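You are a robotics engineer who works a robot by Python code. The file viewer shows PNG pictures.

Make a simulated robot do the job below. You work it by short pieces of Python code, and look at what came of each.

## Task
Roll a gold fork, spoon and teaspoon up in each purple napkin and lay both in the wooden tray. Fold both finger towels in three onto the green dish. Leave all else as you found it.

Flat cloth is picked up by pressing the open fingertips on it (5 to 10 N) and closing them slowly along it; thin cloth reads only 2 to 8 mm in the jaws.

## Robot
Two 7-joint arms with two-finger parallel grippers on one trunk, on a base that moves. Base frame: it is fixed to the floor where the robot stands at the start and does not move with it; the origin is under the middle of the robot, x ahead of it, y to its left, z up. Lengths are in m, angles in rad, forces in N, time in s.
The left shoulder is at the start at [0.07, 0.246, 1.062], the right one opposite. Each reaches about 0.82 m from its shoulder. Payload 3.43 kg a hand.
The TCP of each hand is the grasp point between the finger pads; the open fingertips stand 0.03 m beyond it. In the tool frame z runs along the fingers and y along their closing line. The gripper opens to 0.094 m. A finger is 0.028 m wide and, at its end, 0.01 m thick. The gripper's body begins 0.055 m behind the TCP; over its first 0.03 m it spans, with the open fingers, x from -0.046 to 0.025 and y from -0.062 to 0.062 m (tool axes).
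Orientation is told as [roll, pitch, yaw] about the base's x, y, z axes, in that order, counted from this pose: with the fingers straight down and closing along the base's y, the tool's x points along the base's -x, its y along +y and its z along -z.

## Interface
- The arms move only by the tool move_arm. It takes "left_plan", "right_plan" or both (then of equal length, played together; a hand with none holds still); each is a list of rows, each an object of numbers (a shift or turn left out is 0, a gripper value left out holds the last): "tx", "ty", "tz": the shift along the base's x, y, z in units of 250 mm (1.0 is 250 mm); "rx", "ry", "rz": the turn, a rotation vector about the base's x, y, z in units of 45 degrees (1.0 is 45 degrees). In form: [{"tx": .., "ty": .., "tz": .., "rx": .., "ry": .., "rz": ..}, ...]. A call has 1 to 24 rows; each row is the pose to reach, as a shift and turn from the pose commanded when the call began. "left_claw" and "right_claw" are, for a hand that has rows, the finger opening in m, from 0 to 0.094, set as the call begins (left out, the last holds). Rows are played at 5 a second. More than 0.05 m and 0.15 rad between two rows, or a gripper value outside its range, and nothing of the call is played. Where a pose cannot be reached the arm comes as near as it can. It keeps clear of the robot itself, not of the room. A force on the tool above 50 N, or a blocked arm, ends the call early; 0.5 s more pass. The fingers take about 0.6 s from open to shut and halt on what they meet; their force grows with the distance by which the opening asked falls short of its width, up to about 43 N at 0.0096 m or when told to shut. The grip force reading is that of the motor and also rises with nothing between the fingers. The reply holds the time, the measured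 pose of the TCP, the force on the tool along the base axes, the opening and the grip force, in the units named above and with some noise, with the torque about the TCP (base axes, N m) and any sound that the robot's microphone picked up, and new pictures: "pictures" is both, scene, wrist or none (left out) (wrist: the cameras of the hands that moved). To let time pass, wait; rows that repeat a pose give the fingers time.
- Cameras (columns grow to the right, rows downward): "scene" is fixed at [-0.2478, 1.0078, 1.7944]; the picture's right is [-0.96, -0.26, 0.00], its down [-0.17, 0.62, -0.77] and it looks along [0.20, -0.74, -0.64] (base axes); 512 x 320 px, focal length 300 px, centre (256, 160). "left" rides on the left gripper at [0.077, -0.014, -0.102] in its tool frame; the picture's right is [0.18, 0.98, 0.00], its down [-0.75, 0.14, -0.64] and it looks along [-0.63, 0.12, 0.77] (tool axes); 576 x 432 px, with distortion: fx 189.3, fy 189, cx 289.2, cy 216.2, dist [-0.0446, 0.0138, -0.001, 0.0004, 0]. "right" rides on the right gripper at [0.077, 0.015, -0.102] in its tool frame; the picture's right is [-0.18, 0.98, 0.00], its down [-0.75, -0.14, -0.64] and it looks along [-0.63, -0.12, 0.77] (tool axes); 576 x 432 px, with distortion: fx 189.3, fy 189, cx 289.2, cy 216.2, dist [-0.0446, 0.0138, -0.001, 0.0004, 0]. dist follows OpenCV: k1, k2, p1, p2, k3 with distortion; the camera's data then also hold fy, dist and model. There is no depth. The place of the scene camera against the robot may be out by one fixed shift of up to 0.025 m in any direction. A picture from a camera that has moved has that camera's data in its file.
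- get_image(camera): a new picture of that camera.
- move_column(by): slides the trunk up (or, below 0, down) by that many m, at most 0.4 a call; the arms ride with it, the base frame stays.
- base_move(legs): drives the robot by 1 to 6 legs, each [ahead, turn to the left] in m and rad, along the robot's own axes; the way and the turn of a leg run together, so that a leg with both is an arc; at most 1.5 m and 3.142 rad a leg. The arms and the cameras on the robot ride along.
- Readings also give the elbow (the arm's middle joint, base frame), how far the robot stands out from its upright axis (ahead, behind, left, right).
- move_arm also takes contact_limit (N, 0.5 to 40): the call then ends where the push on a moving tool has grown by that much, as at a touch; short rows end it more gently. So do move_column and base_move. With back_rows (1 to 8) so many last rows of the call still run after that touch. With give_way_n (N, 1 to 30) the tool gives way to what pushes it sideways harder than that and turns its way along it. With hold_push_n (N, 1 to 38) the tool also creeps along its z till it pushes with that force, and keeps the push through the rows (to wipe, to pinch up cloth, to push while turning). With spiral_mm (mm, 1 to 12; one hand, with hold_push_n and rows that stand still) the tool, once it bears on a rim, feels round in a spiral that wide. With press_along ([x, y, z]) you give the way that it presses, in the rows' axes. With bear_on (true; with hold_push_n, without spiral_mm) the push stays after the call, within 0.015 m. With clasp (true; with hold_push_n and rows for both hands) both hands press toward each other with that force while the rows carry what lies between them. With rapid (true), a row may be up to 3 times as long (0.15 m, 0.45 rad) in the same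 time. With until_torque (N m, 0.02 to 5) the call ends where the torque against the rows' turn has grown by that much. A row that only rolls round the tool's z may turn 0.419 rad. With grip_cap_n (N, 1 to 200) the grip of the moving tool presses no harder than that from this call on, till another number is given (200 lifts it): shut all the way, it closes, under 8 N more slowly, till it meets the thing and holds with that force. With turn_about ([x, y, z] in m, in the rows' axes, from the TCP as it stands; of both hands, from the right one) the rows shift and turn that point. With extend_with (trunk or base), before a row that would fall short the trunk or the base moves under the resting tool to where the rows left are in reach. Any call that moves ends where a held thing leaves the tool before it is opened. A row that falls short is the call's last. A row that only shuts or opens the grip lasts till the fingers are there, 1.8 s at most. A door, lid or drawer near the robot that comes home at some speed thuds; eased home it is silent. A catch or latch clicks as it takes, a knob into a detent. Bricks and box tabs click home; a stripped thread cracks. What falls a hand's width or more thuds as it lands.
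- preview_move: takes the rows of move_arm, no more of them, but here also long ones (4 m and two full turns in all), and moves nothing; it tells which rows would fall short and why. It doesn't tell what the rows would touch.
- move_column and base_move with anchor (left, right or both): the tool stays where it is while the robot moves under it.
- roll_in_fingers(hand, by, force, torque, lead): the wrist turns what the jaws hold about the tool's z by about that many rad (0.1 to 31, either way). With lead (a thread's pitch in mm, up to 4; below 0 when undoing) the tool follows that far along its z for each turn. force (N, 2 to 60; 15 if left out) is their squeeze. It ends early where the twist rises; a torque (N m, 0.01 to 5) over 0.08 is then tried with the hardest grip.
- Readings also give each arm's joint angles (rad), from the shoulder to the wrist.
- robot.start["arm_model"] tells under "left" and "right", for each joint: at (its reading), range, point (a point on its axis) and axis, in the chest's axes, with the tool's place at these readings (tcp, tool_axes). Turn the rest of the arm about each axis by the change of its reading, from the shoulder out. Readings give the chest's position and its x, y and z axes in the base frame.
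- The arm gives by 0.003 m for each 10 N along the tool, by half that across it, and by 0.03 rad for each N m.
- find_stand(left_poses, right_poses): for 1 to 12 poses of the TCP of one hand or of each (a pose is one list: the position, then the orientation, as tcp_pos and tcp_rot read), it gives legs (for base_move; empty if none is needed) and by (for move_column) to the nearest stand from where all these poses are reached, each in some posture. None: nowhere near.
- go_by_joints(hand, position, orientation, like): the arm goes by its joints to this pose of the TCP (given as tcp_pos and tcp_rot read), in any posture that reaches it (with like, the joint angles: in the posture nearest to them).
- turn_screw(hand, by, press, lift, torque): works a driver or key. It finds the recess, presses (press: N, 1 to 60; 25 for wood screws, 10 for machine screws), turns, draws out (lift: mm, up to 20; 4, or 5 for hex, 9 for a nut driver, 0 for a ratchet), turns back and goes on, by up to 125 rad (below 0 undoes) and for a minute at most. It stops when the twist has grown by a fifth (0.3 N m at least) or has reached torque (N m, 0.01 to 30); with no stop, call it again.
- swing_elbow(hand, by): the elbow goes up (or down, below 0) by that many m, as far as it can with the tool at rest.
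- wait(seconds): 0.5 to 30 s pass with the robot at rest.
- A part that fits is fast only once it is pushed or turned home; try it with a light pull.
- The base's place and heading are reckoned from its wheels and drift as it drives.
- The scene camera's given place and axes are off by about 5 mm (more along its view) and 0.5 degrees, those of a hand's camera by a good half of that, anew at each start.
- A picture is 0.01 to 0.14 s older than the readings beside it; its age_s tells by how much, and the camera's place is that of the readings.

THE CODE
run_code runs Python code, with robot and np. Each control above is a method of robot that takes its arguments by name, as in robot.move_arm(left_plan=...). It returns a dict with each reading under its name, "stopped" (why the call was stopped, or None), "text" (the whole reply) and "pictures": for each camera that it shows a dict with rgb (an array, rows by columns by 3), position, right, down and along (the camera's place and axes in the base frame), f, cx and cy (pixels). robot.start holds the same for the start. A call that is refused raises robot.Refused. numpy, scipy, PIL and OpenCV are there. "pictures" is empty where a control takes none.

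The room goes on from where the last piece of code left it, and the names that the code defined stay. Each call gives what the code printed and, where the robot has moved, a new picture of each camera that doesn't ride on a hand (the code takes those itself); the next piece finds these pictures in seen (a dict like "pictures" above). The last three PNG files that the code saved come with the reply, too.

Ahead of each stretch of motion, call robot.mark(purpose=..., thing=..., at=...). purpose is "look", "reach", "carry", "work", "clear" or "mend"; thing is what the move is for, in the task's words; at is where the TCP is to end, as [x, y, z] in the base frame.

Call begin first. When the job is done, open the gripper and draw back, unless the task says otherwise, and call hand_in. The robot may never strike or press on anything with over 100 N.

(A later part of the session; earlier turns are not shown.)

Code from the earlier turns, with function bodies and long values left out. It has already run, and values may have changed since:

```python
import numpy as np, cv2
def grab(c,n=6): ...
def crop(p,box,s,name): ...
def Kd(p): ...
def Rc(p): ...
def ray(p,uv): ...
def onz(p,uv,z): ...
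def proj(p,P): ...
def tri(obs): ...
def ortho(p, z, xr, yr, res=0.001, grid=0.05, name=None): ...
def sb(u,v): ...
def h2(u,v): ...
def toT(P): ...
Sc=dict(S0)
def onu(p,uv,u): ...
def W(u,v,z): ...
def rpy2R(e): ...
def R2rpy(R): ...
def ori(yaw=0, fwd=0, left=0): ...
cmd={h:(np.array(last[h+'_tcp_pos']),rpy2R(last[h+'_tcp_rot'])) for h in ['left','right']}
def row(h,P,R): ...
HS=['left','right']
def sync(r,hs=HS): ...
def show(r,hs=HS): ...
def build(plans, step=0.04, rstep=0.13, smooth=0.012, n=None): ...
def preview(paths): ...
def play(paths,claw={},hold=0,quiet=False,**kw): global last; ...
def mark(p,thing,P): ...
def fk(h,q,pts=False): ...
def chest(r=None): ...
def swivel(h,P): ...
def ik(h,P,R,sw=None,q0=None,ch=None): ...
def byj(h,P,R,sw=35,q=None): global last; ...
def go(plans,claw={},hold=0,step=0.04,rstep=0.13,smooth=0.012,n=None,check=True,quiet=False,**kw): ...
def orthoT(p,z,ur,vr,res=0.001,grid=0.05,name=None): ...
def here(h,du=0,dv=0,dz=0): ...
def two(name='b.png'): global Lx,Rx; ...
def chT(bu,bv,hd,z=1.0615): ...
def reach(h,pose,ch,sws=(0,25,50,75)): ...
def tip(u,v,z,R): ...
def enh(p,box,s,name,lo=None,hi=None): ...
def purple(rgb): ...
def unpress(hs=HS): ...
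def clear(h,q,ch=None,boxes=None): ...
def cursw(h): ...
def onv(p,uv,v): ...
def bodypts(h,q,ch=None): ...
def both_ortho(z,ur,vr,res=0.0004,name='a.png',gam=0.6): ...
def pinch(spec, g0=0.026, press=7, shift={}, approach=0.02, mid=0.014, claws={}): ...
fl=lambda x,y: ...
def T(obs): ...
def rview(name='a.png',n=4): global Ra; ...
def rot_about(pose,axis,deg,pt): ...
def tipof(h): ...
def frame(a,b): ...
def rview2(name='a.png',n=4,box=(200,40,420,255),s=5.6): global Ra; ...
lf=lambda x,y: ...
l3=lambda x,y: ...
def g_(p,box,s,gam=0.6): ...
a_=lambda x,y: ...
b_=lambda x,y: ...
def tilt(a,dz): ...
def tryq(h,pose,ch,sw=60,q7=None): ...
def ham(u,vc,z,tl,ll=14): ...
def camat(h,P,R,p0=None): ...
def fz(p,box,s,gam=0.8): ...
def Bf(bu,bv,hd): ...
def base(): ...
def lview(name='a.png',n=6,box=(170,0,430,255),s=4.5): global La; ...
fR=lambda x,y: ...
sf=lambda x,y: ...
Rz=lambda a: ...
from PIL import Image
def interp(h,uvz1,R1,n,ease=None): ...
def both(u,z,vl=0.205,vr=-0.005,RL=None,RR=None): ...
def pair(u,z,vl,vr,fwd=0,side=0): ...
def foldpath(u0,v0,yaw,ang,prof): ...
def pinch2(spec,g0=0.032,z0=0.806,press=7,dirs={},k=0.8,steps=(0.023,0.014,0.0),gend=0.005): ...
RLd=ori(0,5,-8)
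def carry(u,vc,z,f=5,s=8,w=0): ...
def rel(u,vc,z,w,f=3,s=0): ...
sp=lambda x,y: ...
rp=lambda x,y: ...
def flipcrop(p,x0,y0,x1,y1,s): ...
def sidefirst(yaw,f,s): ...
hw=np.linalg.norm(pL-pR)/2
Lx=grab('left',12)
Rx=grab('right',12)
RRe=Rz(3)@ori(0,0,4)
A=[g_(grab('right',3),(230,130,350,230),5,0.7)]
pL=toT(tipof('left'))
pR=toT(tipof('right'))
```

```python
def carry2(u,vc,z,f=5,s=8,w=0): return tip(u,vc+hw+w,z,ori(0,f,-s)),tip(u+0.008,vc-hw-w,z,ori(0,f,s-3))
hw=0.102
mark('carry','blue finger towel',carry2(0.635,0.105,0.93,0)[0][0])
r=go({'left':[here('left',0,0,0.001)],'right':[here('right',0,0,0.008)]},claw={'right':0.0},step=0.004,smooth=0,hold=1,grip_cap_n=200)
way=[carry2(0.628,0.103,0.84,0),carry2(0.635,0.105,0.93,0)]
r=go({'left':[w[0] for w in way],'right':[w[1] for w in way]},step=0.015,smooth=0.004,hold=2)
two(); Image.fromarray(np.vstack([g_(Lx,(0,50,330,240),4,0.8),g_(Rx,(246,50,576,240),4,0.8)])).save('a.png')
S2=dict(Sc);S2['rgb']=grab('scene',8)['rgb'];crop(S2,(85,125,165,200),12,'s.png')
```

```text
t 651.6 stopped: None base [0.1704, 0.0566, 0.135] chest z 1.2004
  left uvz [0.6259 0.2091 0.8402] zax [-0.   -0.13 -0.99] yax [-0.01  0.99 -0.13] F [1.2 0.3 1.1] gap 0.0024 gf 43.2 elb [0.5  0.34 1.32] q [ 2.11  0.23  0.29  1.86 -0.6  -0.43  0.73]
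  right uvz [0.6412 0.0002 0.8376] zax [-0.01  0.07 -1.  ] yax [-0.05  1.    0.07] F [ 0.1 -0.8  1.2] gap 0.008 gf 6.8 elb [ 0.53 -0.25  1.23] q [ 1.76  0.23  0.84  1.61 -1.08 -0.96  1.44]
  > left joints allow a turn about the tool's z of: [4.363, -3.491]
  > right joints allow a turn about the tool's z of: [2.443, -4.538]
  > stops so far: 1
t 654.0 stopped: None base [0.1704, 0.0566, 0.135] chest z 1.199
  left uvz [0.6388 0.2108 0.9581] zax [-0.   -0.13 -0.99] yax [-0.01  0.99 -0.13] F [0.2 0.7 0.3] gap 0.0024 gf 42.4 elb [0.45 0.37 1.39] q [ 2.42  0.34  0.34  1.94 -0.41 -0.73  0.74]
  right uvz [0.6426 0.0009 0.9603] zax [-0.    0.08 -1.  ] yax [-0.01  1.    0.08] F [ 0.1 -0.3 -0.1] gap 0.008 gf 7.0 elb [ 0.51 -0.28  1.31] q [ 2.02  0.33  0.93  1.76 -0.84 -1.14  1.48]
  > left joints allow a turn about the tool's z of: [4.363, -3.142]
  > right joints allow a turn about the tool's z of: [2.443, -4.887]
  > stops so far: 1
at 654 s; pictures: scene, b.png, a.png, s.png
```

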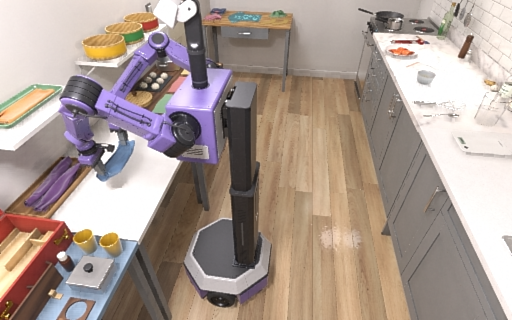

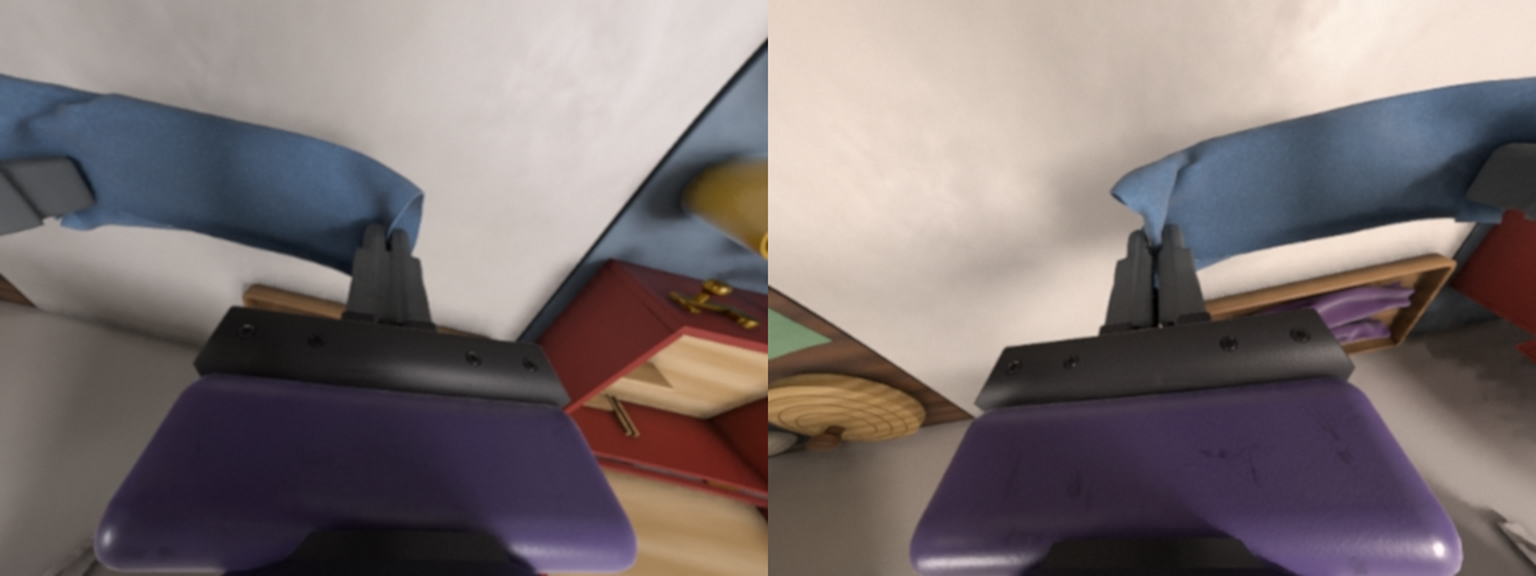

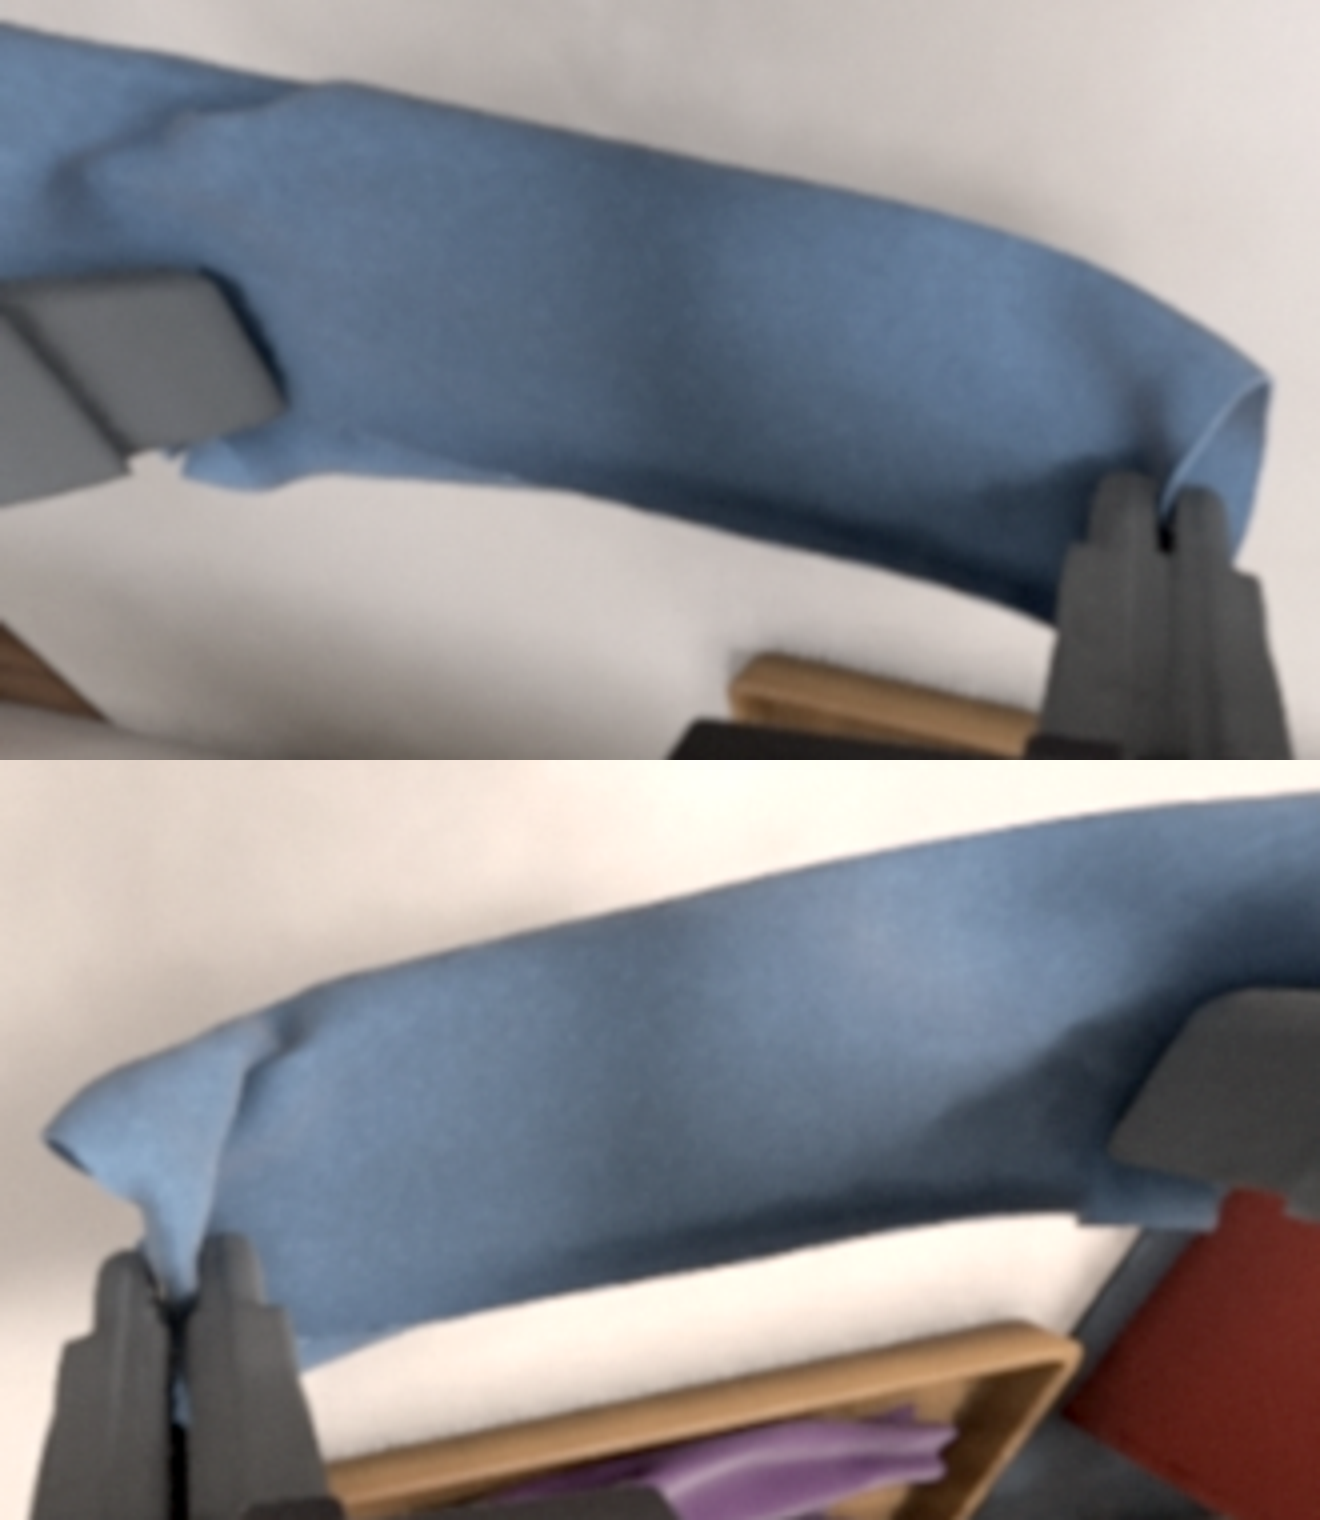

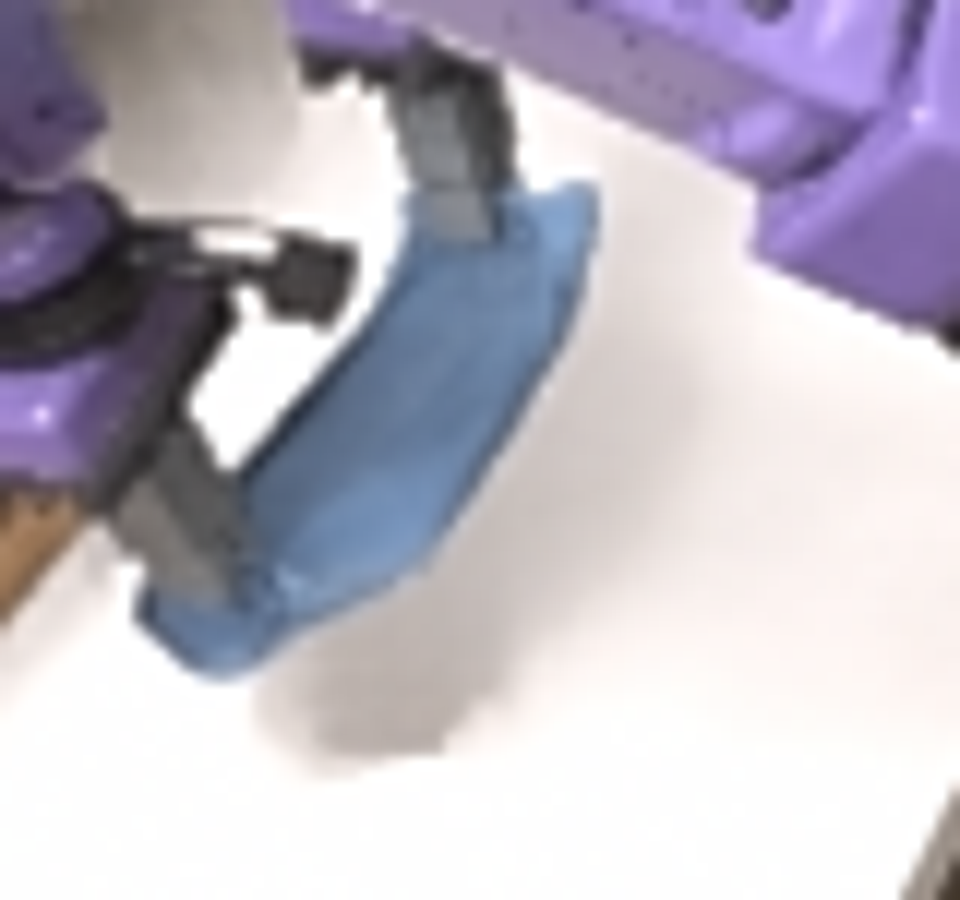

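```python
way=[carry2(0.646,0.113,1.06,1),carry2(0.678,0.122,1.21,4),carry2(0.71,0.126,1.255,5),carry2(0.742,0.126,1.262,5)]
pl=[w[0] for w in way];pr=[w[1] for w in way]
mark('carry','blue finger towel',tip(0.91,0.126+hw,1.262,RLd)[0])
r=go({'left':pl,'right':pr},step=0.021)
if not r['stopped'] and r['left_finger_gap']>0.0012 and r['right_finger_gap']>0.0012:
    r=robot.base_move(legs=[[0.168,0.0]]);last=r;sync(r);show(r,HS);print(base())
two(); both_ortho(1.187,(0.82,1.04),(-0.08,0.32))
```

```text
t 658.1 stopped: None base [0.1704, 0.0566, 0.134] chest z 1.1999
  left uvz [0.7437 0.2324 1.2896] zax [ 0.08 -0.14 -0.99] yax [-0.    0.99 -0.14] F [1.2 0.1 0.9] gap 0.0024 gf 43.2 elb [0.41 0.35 1.43] q [ 2.61  0.28  0.51  1.13  0.22 -1.83  0.89]
  right uvz [0.7473 0.0222 1.2918] zax [ 0.08  0.08 -0.99] yax [-0.    1.    0.08] F [-0.6 -1.   0.2] gap 0.008 gf 6.8 elb [ 0.47 -0.19  1.38] q [ 2.28  0.01  1.12  0.78 -0.06 -2.09  1.42]
  > left joints allow a turn about the tool's z of: [4.887, -2.443]
  > right joints allow a turn about the tool's z of: [1.92, -5.061]
  > stops so far: 1
t 660.6 stopped: None base [0.336, 0.073, 0.136] chest z 1.2
  left uvz [0.9095 0.2353 1.2902] zax [ 0.09 -0.14 -0.99] yax [-0.    0.99 -0.14] F [ 0.7  1.  -0.2] gap 0.0024 gf 43.2 elb [0.57 0.35 1.43] q [ 2.62  0.28  0.51  1.14  0.21 -1.82  0.88]
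  right uvz [0.9139 0.0257 1.2926] zax [ 0.09  0.08 -0.99] yax [-0.01  1.    0.08] F [-0.6 -0.8  0. ] gap 0.008 gf 7.0 elb [ 0.64 -0.18  1.38] q [ 2.29  0.01  1.12  0.78 -0.06 -2.09  1.42]
  > stops so far: 1
(np.float64(0.34239196902005997), np.float64(0.03150776968568694), np.float64(0.7922260137791968))
at 666 s; pictures: scene, b.png, a.png
```

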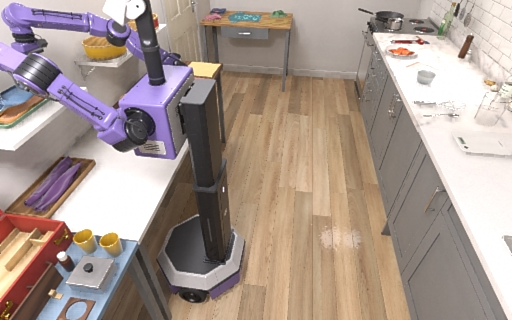

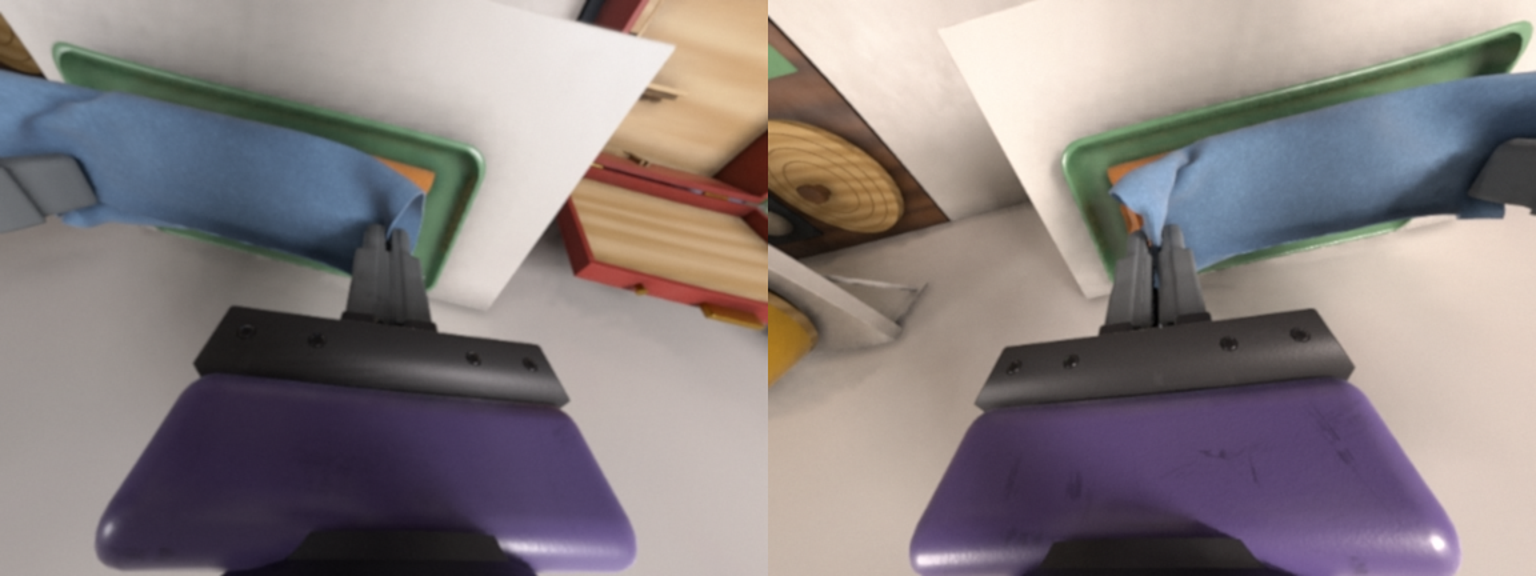

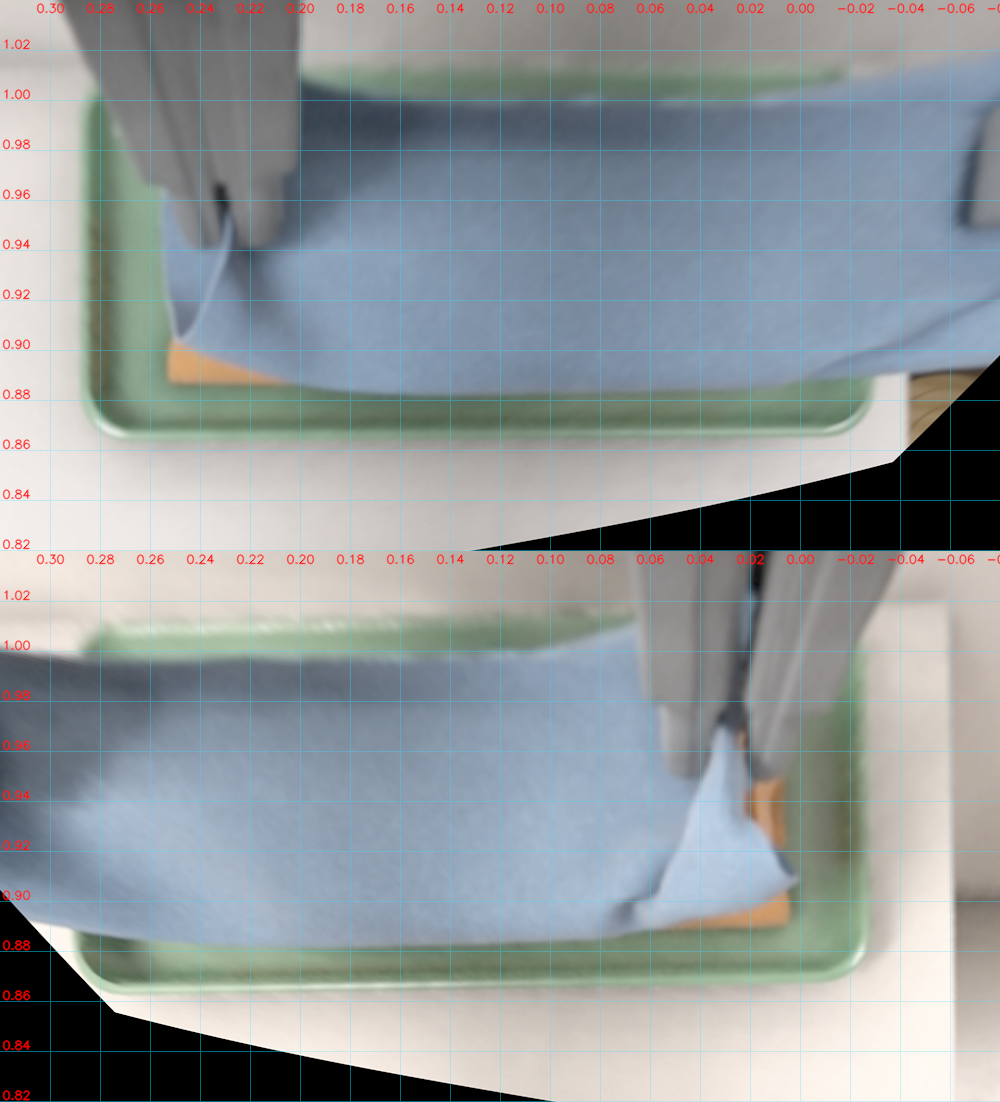

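```python
way=[carry2(0.932,0.131,1.245,5,7),carry2(0.937,0.132,1.218,4,6),carry2(0.937,0.132,1.191,3,4)]
pl=[w[0] for w in way];pr=[w[1] for w in way]
mark('carry','blue finger towel',pl[-1][0])
r=go({'left':pl,'right':pr},step=0.011,smooth=0.004,hold=1)
two(); both_ortho(1.186,(0.84,1.04),(-0.06,0.32))
S2=dict(Sc);S2['rgb']=grab('scene',8)['rgb'];crop(S2,(0,65,80,140),12,'s.png')
```

```text
t 668.7 stopped: None base [0.336, 0.073, 0.136] chest z 1.1999
  left uvz [0.9368 0.2362 1.2207] zax [ 0.05 -0.07 -1.  ] yax [-0.    1.   -0.07] F [0.3 0.3 0.7] gap 0.0024 gf 42.7 elb [0.6  0.34 1.41] q [ 2.5   0.22  0.47  1.14  0.12 -1.69  0.81]
  right uvz [0.9448 0.0298 1.2204] zax [ 0.05  0.02 -1.  ] yax [-0.    1.    0.02] F [-0.1 -0.7  1.1] gap 0.008 gf 6.7 elb [ 0.66 -0.16  1.34] q [ 2.15 -0.08  1.04  0.68 -0.12 -2.03  1.34]
  > left joints allow a turn about the tool's z of: [4.887, -2.618]
  > right joints allow a turn about the tool's z of: [1.92, -4.887]
  > stops so far: 1
at 669 s; pictures: scene, b.png, a.png, s.png
```

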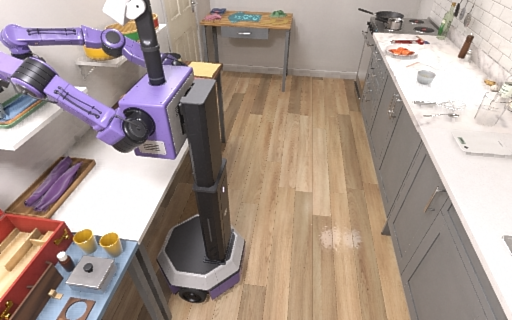

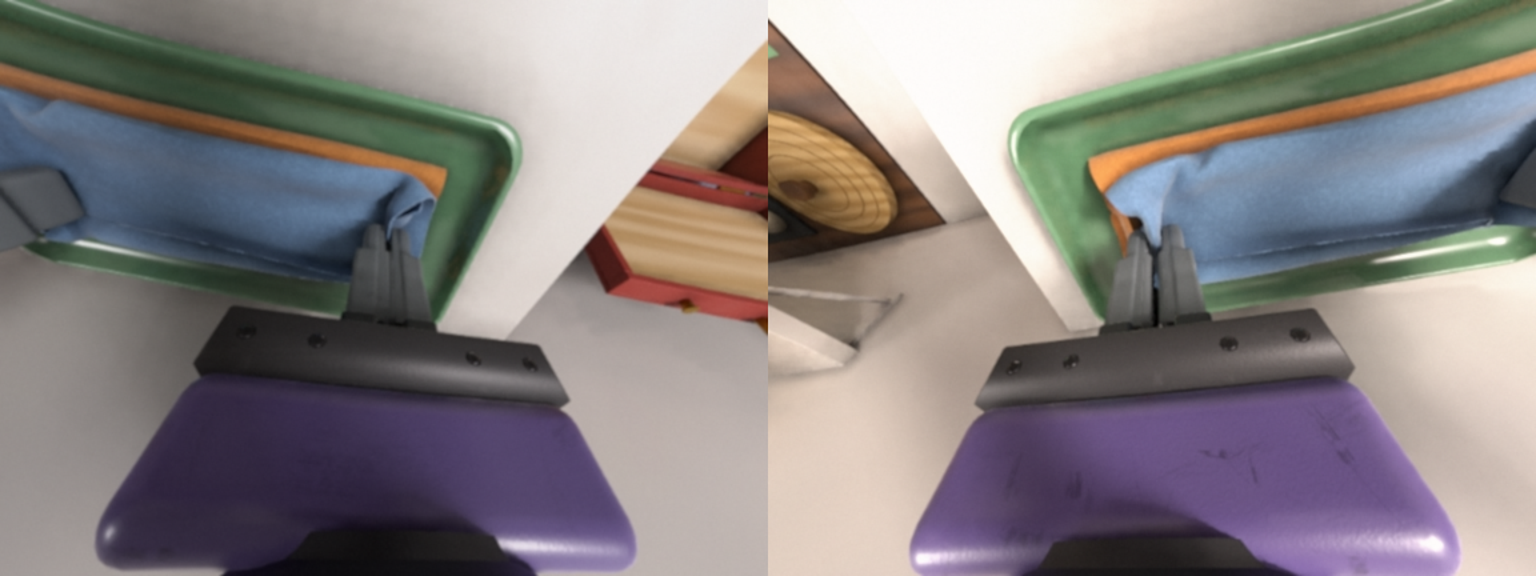

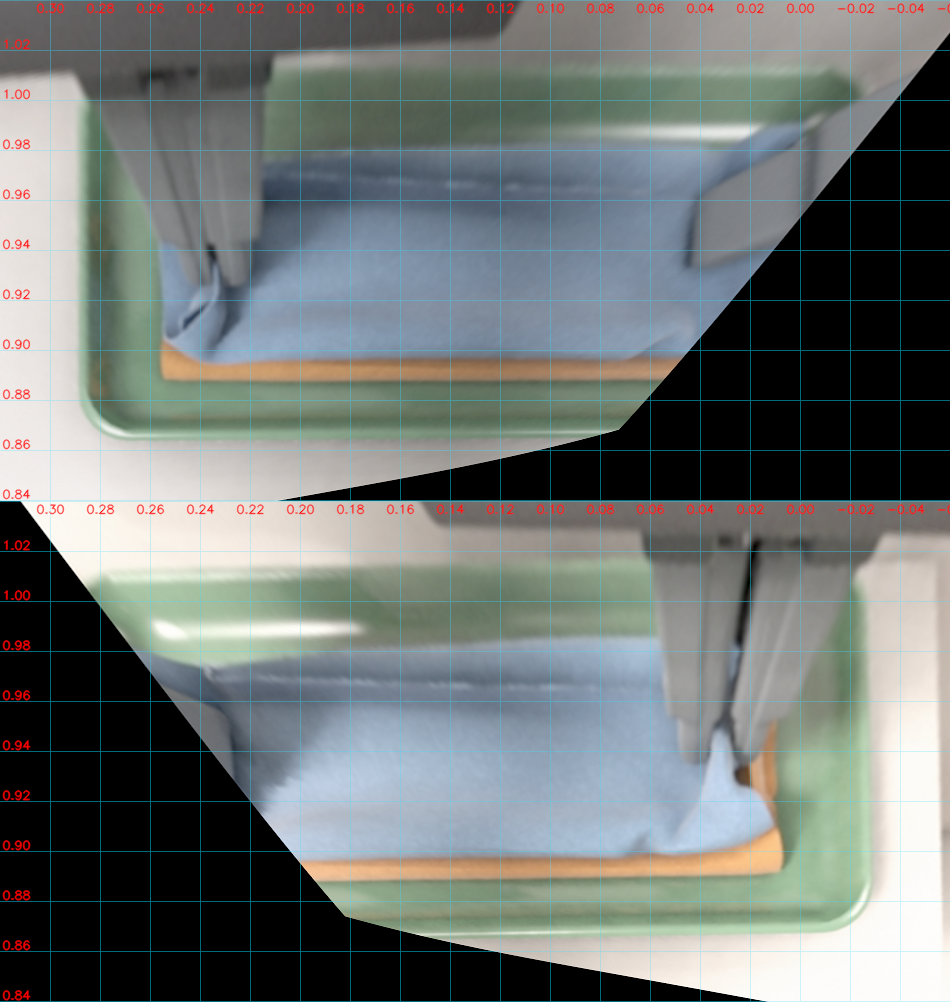

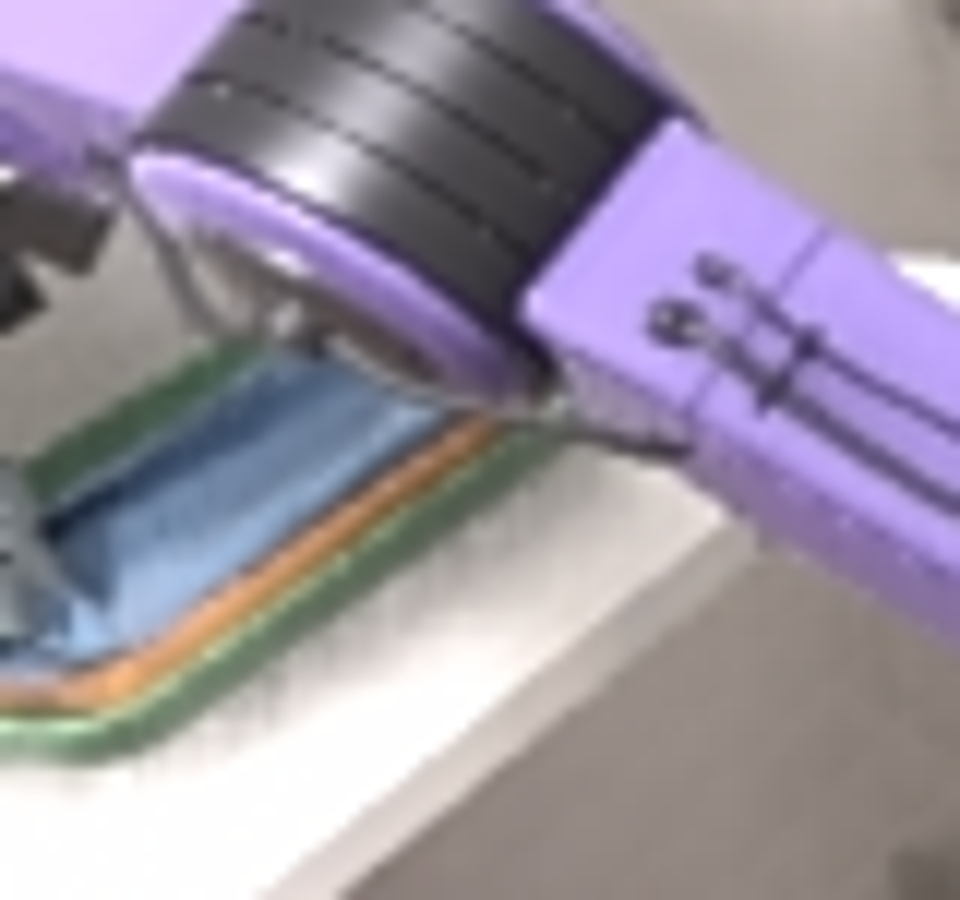

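```python
def rel2(u,vc,z,w,f=3,s=0,ex=0): return tip(u,vc+hw+w,z,ori(0,f,-s)),tip(u+0.006,vc-hw-w-ex,z,ori(0,f,s))
mark('clear','blue finger towel',rel2(0.912,0.132,1.255,0.03)[0][0])
r=play({'left':[cmd['left']],'right':[cmd['right']]},claw={'left':0.024,'right':0.026},hold=1,quiet=True)
way=[rel2(0.937,0.132,1.1895,0.009,3,0,0.001),rel2(0.937,0.132,1.190,0.018,3,-4,0.003),rel2(0.937,0.132,1.195,0.027,3,-5,0.004),rel2(0.934,0.132,1.22,0.031,4,-2,0.004),rel2(0.912,0.132,1.255,0.031,5,0,0.004)]
r=go({'left':[w[0] for w in way],'right':[w[1] for w in way]},step=0.009,smooth=0.002,hold=1)
two(); both_ortho(1.186,(0.84,1.04),(-0.06,0.32))
S2=dict(Sc);S2['rgb']=grab('scene',8)['rgb'];crop(S2,(0,65,80,140),12,'s.png')
```

```text
t 672.6 stopped: None base [0.336, 0.073, 0.136] chest z 1.2005
  left uvz [0.9115 0.2649 1.2838] zax [ 0.08  0.   -1.  ] yax [-0.  1.  0.] F [0.2 0.6 0. ] gap 0.0245 gf 0.1 elb [0.57 0.34 1.44] q [ 2.63  0.25  0.45  1.15  0.14 -1.84  0.86]
  right uvz [ 0.9174 -0.0055  1.2838] zax [ 0.09  0.   -1.  ] yax [-0.  1.  0.] F [-0.4 -1.1  0.3] gap 0.0259 gf 0.3 elb [ 0.64 -0.2   1.39] q [ 2.31  0.06  1.06  0.86 -0.08 -2.1   1.41]
  > left joints allow a turn about the tool's z of: [4.887, -2.618]
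  > right joints allow a turn about the tool's z of: [1.92, -5.061]
  > stops so far: 1
at 673 s; pictures: scene, b.png, a.png, s.png
```

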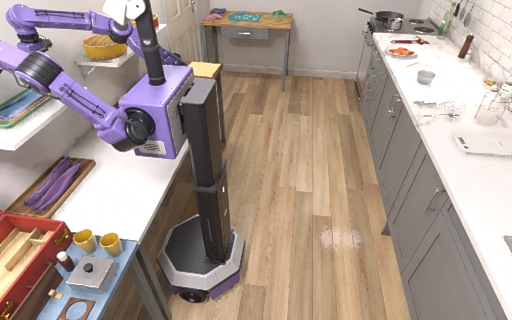

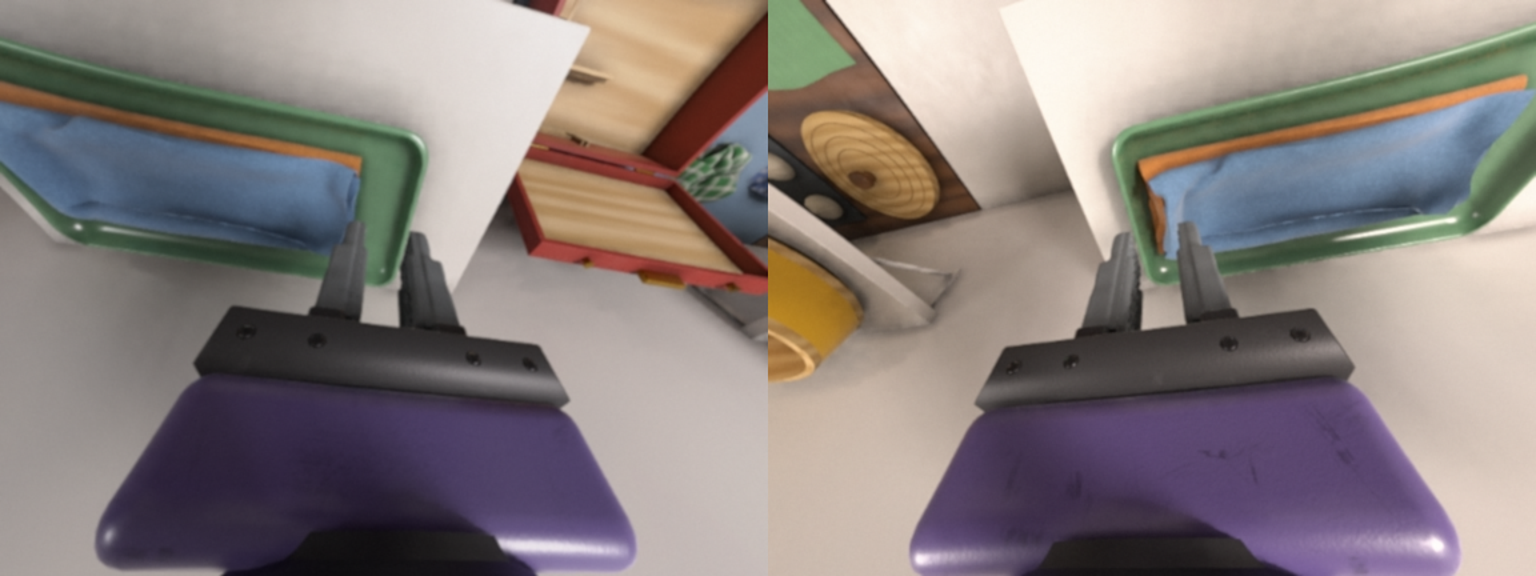

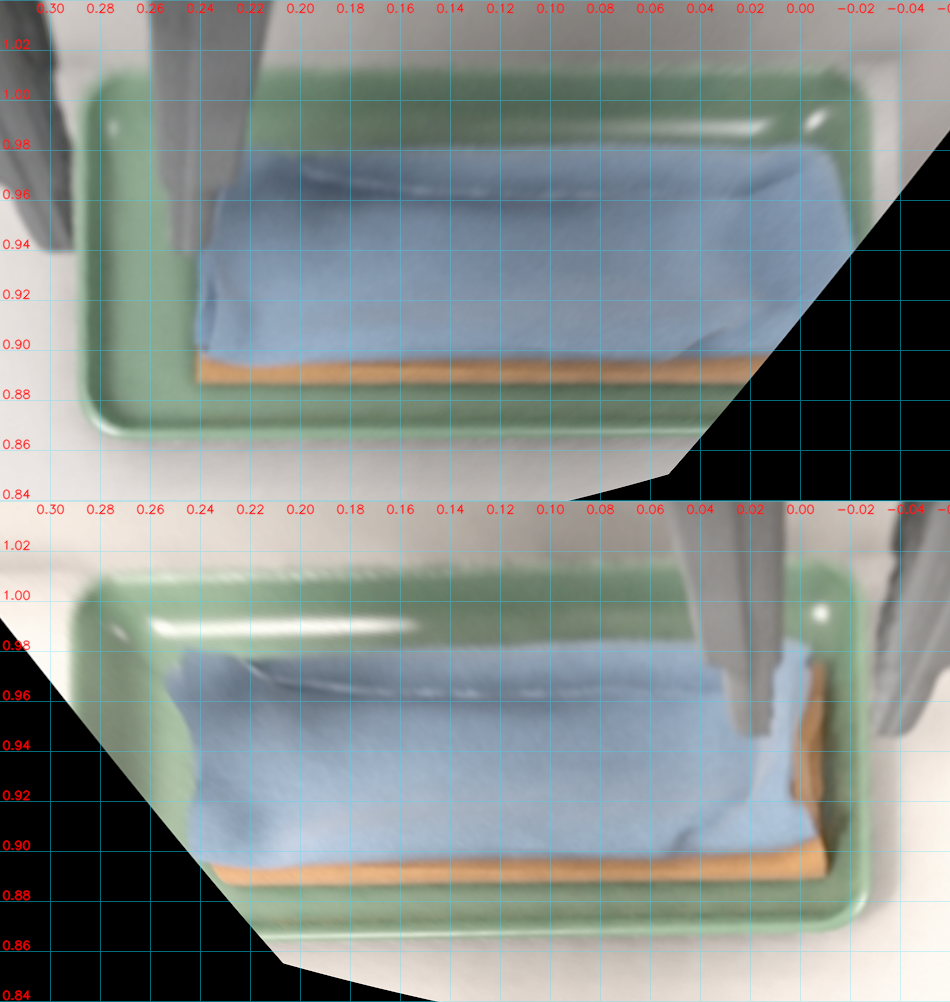

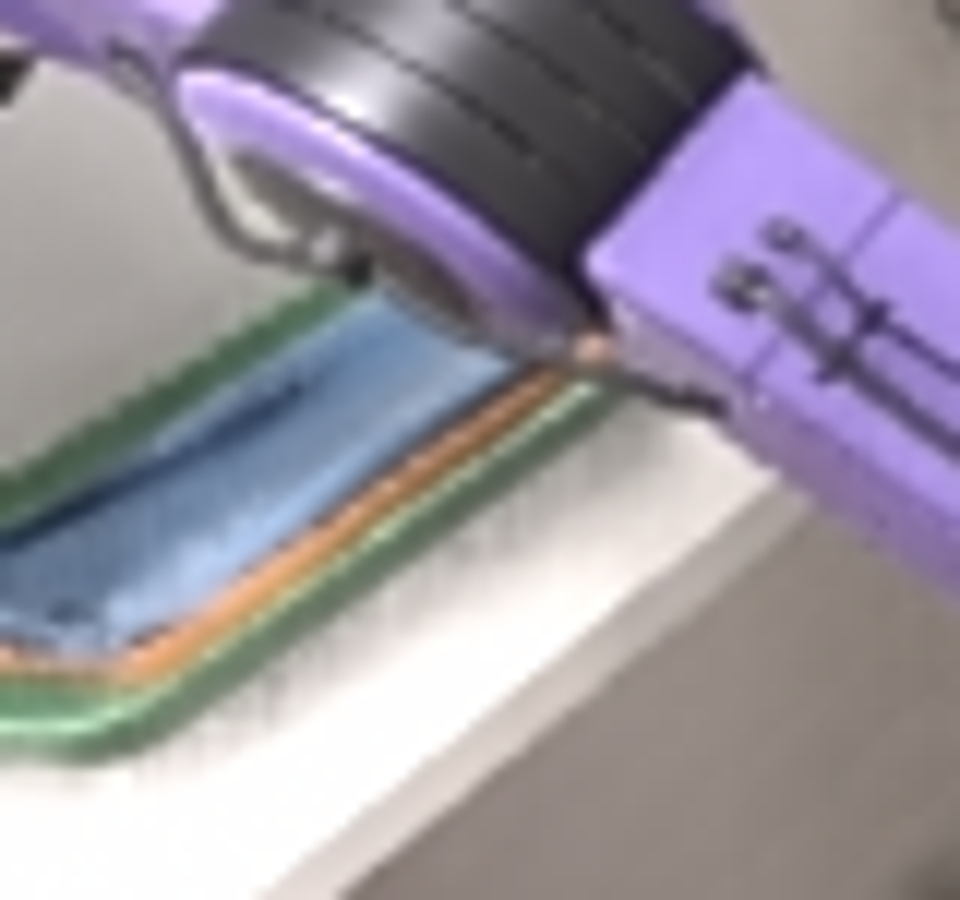

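```python
Lx=grab('left',14);Rx=grab('right',14)
Image.fromarray(np.hstack([g_(Rx,(260,100,360,215),7,0.9),g_(Lx,(0,50,100,165),7,0.9)])).save('a.png')
Image.fromarray(np.hstack([g_(Lx,(200,100,300,215),7,0.9),g_(Rx,(476,45,576,160),7,0.9)])).save('b.png')
```

```text
at 673 s; pictures: a.png, b.png
```

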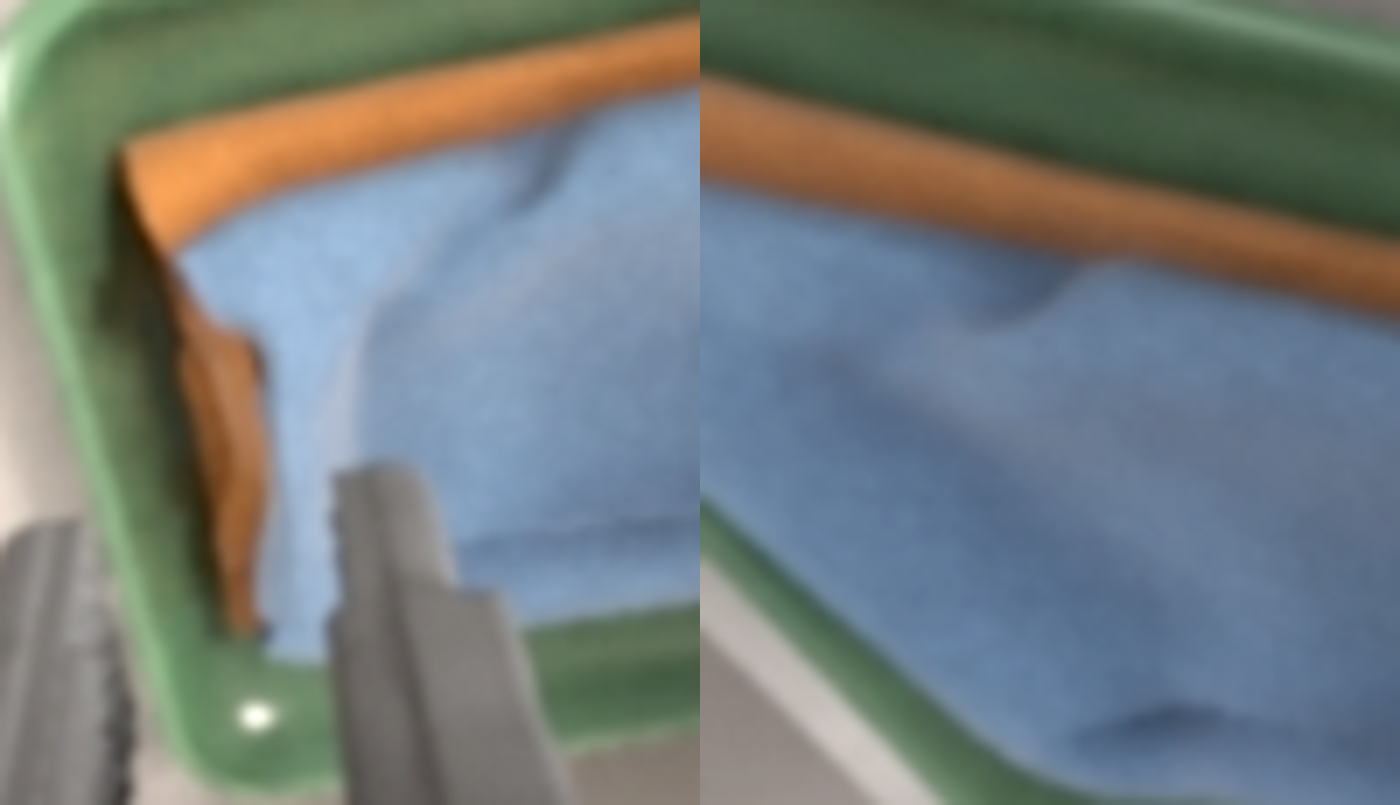

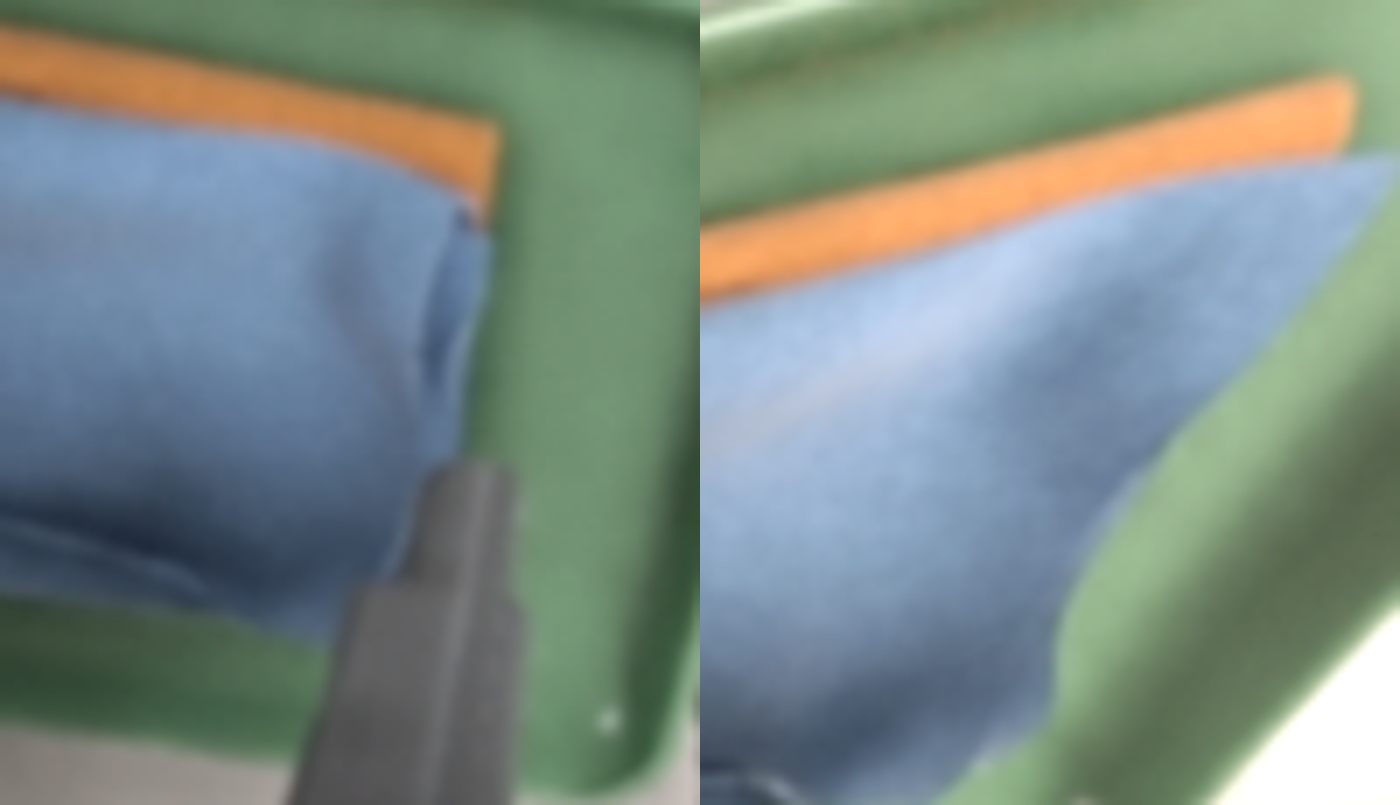

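```python
Rp=ori(0,3,0)
mark('work','blue finger towel',tip(0.944,0.013,1.184,Rp)[0])
r=go({'right':[tip(0.938,0.008,1.235,ori(0,4,0)),tip(0.944,0.013,1.208,Rp)]},claw={'right':0.0},step=0.012,smooth=0.003,quiet=True)
r=go({'right':[tip(0.944,0.012,1.178,Rp)]},step=0.005,contact_limit=4)
print(toT(tipof('right')))
r=go({'right':[here('right',0,0,0.03),tip(0.918,-0.005,1.255,ori(0,5,0))]},step=0.015,smooth=0.003,hold=1)
two(); both_ortho(1.186,(0.84,1.04),(-0.06,0.32))
Image.fromarray(np.hstack([g_(Rx,(260,100,360,215),7,0.9),g_(Lx,(0,50,100,165),7,0.9)])).save('s.png')
```

```text
t 676.3 stopped: stopped in row 7 (right hand): the force on the tool changed by as much as was asked; the commanded pose now lies on the row's line, as far along as the tool got base [0.336, 0.073, 0.136] chest z 1.1998
  right uvz [0.9433 0.012  1.2118] zax [ 0.05 -0.   -1.  ] yax [ 0.  1. -0.] F [ 0.2 -0.5  2.6] gap 0.0 gf 33.4 elb [ 0.66 -0.18  1.35] q [ 2.16 -0.    1.05  0.8  -0.18 -1.99  1.34]
  > right joints allow a turn about the tool's z of: [1.92, -4.887]
  > stops so far: 1
  > stopped in row 7 (right hand): the force on the tool changed by as much as was asked; the commanded pose now lies on the row's line, as far along as the tool got
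[0.9448 0.012  1.1818]
t 678.0 stopped: None base [0.336, 0.073, 0.136] chest z 1.1999
  right uvz [ 0.916  -0.0047  1.2844] zax [ 0.08  0.   -1.  ] yax [0. 1. 0.] F [ 0.3 -0.3  0.1] gap 0.0 gf 33.2 elb [ 0.64 -0.2   1.39] q [ 2.32  0.05  1.05  0.86 -0.06 -2.1   1.4 ]
  > right joints allow a turn about the tool's z of: [1.92, -5.061]
  > stops so far: 1
at 678 s; pictures: scene, b.png, a.png, s.png
```

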